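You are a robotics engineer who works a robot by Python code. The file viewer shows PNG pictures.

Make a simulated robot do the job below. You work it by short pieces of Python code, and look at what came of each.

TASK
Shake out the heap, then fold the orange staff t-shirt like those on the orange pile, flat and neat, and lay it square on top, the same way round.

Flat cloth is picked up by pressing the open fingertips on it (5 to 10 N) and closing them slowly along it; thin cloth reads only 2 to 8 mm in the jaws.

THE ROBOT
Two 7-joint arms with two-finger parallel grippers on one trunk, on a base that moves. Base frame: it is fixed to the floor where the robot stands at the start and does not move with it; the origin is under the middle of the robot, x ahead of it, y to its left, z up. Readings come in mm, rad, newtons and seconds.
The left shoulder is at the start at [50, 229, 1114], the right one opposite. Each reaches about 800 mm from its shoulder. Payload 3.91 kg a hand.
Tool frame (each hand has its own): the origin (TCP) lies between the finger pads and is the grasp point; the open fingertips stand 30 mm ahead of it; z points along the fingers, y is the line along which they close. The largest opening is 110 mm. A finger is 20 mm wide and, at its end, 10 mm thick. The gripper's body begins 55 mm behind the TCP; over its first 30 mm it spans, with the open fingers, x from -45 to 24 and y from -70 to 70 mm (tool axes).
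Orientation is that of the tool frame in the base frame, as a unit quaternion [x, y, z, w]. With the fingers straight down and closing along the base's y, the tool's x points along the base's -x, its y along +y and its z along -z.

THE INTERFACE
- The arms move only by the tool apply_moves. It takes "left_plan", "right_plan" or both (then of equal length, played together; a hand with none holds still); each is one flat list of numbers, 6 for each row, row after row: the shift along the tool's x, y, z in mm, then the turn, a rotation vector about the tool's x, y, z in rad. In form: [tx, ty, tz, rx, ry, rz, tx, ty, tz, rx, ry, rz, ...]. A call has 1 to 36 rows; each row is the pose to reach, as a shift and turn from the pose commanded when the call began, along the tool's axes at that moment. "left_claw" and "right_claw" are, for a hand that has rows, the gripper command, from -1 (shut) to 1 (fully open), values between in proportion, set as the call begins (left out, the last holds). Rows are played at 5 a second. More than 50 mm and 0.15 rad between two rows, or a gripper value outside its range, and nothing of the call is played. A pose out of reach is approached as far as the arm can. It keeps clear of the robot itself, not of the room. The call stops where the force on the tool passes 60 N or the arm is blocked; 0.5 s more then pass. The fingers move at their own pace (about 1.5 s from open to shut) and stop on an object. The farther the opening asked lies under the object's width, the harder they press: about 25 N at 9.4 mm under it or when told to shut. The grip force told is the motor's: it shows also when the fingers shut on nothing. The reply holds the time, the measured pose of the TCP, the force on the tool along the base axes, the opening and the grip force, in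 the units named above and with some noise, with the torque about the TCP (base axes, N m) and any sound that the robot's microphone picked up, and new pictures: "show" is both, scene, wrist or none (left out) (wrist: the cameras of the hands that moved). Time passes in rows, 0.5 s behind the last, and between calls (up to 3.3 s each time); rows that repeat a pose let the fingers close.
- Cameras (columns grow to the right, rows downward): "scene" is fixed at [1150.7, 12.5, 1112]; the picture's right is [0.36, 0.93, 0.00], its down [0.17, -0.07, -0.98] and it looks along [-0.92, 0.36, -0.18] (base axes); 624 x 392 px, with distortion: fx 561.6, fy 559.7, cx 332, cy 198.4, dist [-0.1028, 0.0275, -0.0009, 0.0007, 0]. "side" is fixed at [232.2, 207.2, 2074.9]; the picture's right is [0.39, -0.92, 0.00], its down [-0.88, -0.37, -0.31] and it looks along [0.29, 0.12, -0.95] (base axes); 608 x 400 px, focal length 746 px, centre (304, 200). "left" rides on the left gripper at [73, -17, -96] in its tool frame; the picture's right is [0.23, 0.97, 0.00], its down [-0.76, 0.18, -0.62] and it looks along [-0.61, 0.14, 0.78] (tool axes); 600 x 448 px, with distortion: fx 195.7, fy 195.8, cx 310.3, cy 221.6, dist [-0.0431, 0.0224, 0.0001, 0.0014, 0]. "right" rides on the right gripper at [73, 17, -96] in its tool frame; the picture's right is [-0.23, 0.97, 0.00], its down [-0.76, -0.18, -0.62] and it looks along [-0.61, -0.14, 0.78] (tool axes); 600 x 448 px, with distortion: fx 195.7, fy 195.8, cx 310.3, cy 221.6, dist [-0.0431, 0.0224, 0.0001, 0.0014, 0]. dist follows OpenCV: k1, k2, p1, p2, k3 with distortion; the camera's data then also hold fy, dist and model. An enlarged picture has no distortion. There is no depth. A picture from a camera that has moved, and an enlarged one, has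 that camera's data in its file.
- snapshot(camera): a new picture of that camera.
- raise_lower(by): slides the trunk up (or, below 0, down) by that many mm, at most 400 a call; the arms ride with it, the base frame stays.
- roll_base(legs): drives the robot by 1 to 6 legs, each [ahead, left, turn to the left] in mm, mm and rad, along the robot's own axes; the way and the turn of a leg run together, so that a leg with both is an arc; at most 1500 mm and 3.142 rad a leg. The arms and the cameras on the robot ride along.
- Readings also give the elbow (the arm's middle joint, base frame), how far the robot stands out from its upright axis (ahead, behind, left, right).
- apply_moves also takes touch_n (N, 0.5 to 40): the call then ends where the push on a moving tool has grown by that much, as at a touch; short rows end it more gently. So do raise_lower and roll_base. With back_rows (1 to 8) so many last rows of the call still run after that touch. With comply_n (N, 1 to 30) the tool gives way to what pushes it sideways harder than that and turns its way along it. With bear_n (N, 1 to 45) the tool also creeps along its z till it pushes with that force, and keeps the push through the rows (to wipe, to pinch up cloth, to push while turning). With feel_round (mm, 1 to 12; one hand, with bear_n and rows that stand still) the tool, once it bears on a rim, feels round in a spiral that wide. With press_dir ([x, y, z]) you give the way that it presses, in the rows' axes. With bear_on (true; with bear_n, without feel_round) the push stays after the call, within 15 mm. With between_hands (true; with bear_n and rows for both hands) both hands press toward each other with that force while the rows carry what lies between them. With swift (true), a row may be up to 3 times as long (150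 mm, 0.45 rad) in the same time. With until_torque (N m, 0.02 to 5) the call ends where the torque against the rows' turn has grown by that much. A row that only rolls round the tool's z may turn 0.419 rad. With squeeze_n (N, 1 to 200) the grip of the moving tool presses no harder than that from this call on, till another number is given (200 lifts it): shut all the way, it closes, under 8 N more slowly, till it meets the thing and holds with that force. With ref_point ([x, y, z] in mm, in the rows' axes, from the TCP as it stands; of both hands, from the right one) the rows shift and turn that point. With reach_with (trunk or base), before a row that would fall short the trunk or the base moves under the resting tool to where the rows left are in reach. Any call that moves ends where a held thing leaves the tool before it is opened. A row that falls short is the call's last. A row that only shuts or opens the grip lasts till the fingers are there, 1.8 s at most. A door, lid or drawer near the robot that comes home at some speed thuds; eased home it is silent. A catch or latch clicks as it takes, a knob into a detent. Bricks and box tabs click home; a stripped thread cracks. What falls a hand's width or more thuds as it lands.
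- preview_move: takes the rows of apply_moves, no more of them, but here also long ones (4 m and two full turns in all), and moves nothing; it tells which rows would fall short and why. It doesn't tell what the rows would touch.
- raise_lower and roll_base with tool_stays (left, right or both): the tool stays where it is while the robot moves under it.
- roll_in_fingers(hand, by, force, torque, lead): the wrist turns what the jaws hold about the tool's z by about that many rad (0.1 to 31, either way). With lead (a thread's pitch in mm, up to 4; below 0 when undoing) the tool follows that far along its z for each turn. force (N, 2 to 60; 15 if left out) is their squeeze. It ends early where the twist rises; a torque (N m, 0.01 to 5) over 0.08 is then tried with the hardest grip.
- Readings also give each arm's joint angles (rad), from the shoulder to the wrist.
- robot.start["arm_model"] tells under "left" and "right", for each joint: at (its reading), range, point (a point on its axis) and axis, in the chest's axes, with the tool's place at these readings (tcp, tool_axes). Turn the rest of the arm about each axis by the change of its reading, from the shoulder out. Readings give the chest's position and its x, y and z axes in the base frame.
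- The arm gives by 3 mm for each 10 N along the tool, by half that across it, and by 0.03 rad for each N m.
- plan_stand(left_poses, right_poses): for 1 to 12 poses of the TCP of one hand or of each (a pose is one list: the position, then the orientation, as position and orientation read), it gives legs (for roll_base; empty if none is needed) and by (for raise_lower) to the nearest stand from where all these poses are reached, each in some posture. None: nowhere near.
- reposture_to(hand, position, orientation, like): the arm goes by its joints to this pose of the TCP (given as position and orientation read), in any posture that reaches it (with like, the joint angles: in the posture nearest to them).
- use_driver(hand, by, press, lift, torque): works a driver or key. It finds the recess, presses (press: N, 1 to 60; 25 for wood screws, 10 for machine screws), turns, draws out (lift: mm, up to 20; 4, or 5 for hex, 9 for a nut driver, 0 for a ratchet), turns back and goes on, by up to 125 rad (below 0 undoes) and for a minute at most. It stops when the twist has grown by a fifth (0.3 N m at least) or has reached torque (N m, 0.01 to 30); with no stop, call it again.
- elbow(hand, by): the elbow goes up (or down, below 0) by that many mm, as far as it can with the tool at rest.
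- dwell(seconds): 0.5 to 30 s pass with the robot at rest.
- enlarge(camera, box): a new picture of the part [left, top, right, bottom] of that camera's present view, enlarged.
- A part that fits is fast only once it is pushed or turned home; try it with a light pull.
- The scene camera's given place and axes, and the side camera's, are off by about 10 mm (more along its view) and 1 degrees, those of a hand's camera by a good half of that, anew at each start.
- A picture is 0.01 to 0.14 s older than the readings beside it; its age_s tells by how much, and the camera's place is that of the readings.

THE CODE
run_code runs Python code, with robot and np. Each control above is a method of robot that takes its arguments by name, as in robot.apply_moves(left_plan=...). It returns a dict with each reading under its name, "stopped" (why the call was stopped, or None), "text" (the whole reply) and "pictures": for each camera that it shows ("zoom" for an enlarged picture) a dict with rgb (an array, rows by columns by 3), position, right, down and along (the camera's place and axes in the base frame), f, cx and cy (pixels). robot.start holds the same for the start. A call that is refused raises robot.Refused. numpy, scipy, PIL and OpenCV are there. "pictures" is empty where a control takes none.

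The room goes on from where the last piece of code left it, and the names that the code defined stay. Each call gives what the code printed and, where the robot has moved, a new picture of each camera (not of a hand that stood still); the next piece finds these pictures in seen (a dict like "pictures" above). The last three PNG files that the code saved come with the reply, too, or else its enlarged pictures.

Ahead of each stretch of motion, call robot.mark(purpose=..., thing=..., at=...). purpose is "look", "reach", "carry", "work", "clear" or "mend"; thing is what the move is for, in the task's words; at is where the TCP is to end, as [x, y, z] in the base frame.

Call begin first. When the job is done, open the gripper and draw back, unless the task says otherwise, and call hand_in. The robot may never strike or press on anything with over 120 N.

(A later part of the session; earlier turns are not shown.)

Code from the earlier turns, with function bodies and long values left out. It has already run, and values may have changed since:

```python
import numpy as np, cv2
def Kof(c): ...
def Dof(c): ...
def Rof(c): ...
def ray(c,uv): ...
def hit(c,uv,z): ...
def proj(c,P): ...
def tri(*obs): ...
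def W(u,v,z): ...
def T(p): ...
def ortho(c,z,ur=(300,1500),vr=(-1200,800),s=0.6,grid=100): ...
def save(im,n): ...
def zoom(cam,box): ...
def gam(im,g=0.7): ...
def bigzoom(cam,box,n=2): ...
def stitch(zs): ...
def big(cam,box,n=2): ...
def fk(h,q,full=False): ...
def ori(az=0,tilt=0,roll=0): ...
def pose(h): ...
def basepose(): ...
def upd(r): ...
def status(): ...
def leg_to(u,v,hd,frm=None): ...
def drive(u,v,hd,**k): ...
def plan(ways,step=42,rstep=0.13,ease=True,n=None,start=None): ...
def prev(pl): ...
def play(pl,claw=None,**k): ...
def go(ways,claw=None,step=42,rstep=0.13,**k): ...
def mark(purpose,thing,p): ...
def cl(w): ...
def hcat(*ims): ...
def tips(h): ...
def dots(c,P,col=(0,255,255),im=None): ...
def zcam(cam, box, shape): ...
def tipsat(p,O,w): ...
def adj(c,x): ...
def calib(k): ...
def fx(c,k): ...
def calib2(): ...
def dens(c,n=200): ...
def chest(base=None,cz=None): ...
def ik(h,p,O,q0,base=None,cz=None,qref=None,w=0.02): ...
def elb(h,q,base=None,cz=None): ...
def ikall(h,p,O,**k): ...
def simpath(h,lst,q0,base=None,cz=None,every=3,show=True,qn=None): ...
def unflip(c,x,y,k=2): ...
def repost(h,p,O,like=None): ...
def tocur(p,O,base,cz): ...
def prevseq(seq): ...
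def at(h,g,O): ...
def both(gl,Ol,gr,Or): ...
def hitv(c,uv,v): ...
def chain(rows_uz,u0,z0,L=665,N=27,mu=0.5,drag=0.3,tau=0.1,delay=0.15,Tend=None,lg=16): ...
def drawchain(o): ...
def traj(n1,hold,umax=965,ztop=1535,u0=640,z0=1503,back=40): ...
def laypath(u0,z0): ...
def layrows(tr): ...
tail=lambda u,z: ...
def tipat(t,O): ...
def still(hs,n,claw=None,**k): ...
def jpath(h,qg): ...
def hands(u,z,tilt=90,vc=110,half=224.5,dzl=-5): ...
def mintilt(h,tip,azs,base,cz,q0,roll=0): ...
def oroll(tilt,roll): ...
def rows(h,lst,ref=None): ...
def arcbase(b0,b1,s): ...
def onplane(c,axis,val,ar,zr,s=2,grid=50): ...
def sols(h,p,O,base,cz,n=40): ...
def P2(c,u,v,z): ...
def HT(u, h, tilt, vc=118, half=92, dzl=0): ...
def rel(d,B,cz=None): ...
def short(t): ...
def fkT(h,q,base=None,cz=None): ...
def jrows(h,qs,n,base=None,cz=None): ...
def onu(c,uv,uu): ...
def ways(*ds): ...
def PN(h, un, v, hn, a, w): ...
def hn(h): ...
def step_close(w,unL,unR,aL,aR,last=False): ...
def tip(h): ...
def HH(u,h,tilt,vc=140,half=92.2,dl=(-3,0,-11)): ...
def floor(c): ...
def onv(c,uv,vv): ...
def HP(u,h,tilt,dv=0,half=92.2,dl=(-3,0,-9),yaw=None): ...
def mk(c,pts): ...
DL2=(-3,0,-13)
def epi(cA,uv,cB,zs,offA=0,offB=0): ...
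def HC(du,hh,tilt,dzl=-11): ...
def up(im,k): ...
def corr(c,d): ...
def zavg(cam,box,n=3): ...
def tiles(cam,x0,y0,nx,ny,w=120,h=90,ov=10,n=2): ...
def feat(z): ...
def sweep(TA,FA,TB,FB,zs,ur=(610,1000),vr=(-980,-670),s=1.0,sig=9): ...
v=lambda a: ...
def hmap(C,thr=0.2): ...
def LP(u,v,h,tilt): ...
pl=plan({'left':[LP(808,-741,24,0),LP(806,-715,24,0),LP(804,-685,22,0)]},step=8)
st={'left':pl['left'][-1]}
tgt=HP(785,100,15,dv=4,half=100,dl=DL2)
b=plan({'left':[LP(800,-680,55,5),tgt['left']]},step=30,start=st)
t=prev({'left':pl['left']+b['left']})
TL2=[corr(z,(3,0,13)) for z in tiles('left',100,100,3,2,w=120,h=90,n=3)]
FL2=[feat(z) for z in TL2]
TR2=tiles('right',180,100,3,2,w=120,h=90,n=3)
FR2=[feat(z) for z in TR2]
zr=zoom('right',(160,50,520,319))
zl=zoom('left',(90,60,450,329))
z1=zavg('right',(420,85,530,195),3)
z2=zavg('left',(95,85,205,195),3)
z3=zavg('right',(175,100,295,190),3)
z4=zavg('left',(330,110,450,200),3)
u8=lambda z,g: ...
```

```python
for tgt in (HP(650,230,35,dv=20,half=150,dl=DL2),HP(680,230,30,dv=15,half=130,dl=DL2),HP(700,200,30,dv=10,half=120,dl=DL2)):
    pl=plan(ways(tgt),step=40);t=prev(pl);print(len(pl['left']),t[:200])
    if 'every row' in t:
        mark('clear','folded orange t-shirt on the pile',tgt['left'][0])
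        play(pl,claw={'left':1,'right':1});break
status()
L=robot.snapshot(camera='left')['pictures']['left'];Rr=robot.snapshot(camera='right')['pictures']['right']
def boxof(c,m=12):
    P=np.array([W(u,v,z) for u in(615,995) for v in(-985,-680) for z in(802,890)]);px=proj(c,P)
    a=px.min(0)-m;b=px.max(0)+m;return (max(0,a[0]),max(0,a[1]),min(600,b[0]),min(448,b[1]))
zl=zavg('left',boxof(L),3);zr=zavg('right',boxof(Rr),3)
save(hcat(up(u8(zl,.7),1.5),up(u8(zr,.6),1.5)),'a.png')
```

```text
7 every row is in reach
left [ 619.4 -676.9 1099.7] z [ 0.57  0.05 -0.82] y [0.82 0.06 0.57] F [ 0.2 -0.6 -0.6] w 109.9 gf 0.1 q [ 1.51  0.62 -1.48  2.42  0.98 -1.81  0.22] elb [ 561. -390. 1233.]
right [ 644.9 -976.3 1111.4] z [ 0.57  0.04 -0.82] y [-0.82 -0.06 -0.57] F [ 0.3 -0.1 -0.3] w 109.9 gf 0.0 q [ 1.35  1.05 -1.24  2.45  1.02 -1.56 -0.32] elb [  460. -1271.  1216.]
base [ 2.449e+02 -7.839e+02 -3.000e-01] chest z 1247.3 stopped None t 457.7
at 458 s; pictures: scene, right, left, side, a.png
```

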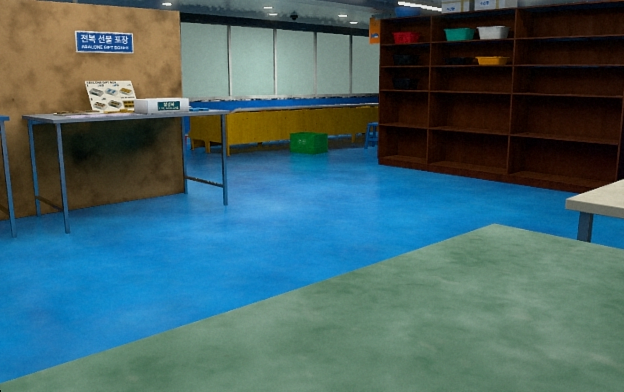

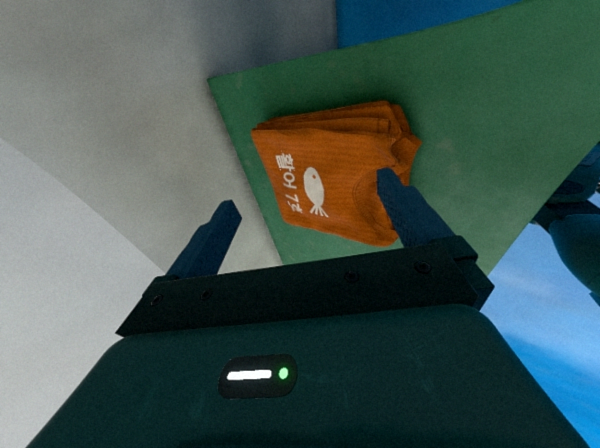

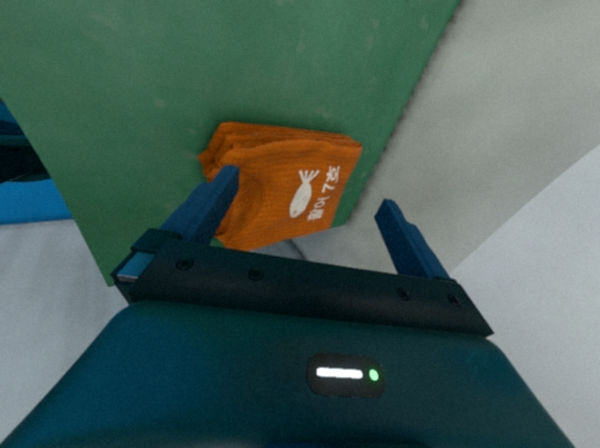

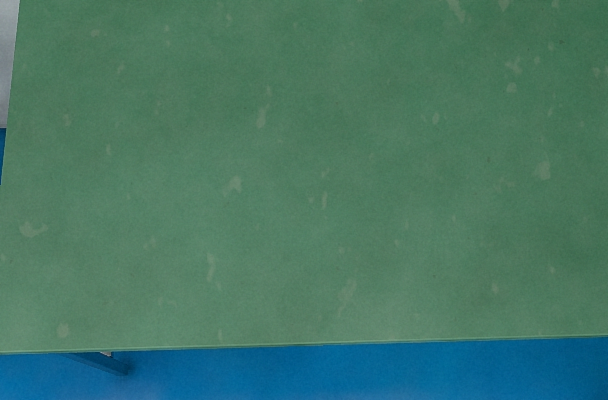

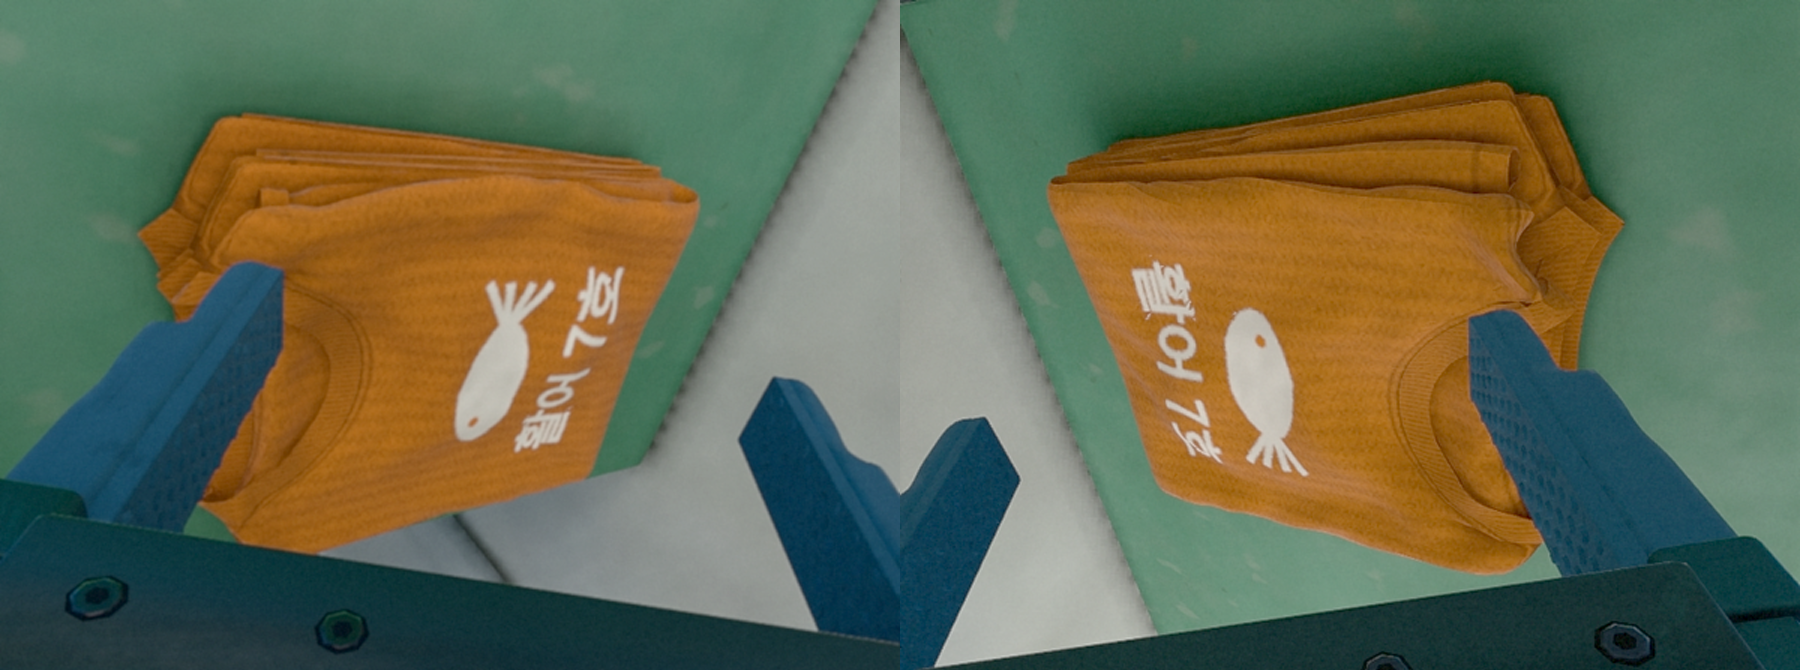

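```python
TL3=[corr(z,(3,0,13)) for z in tiles('left',205,125,2,2,w=100,h=75,ov=35,n=3)];FL3=[feat(z) for z in TL3]
TR3=tiles('right',248,112,2,2,w=100,h=75,ov=25,n=3);FR3=[feat(z) for z in TR3]
zs=np.arange(850,930,1.5)
CL,_=sweep(TL2,FL2,TL3,FL3,zs,sig=9);CR,_=sweep(TR2,FR2,TR3,FR3,zs,sig=9)
save(hcat(hmap(CL),hmap(CR)),'a.png')
z8=lambda z:dict(z,rgb=np.clip(z['rgb'],0,255).astype(np.uint8))
save(hcat(gam(ortho(corr(z8(zl),(3,0,13)),884,ur=(580,1040),vr=(-1010,-650),s=1.6,grid=50)),gam(ortho(z8(zr),884,ur=(580,1040),vr=(-1010,-650),s=1.6,grid=50),0.6)),'b.png')
z1=zavg('right',(345,100,445,175),3);z2=zavg('left',(190,115,290,190),3)
save(hcat(up(u8(z2,.7),1.4),up(u8(z1,.6),1.4)),'c.png')
```

```text
at 458 s; pictures: a.png, b.png, c.png
```

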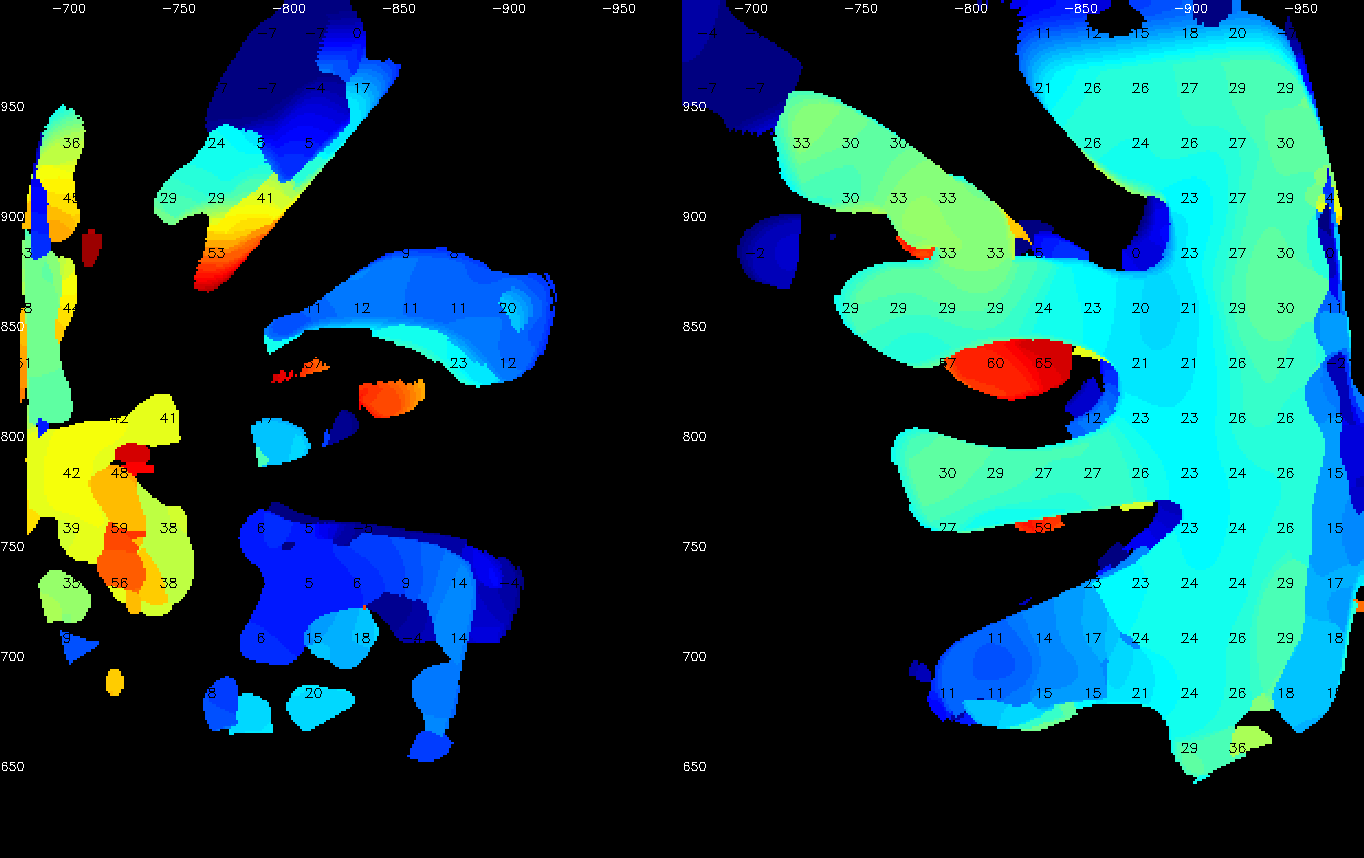

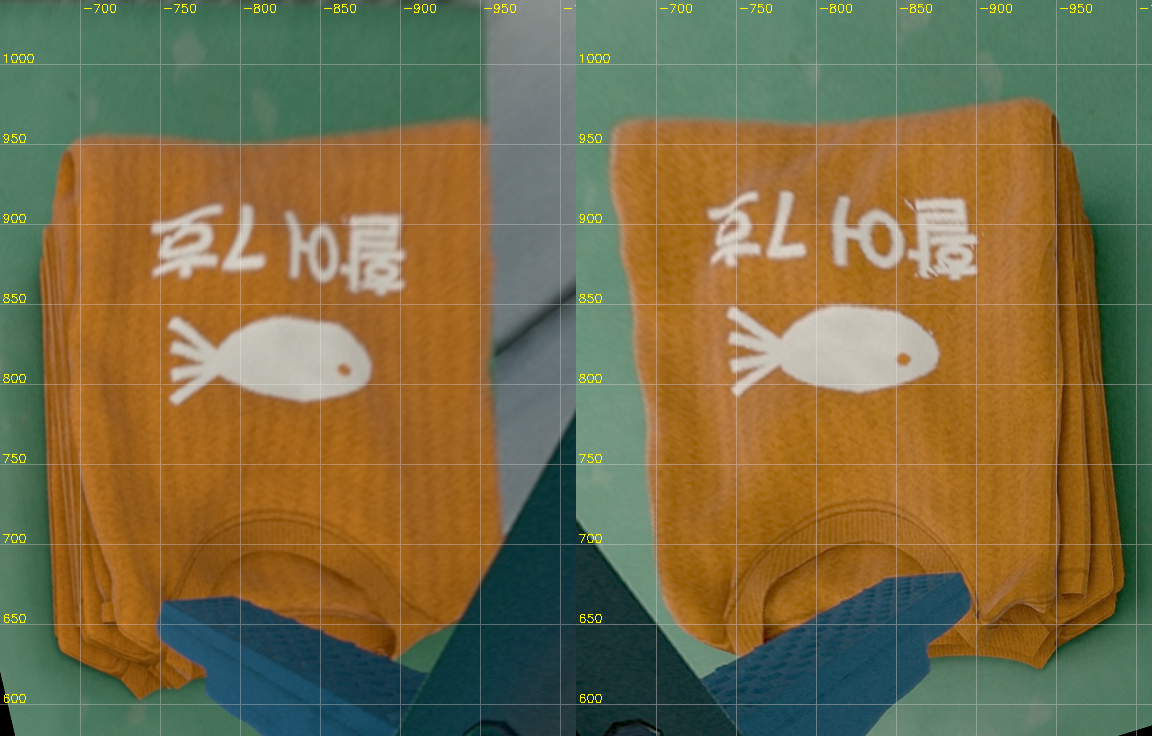

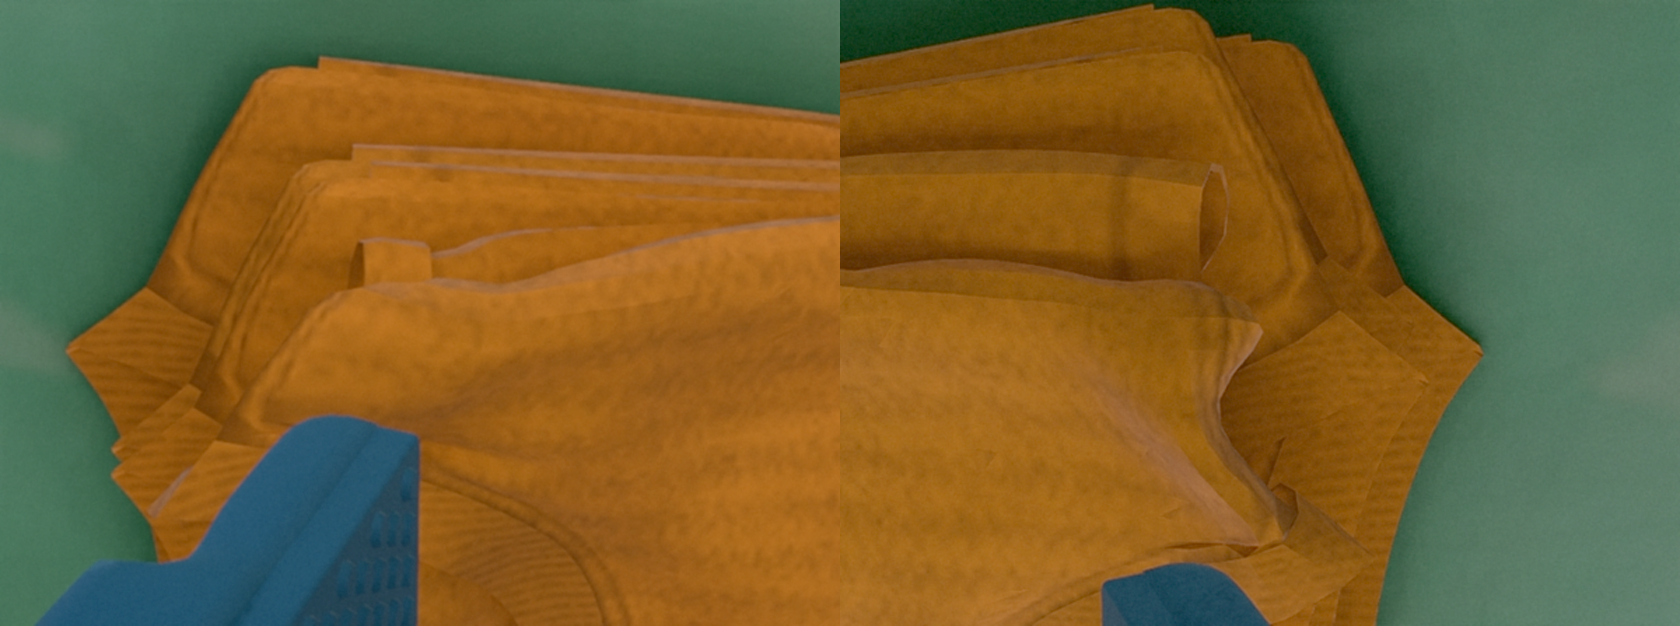

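Request:
hand_in()

```text
Handed in.
```

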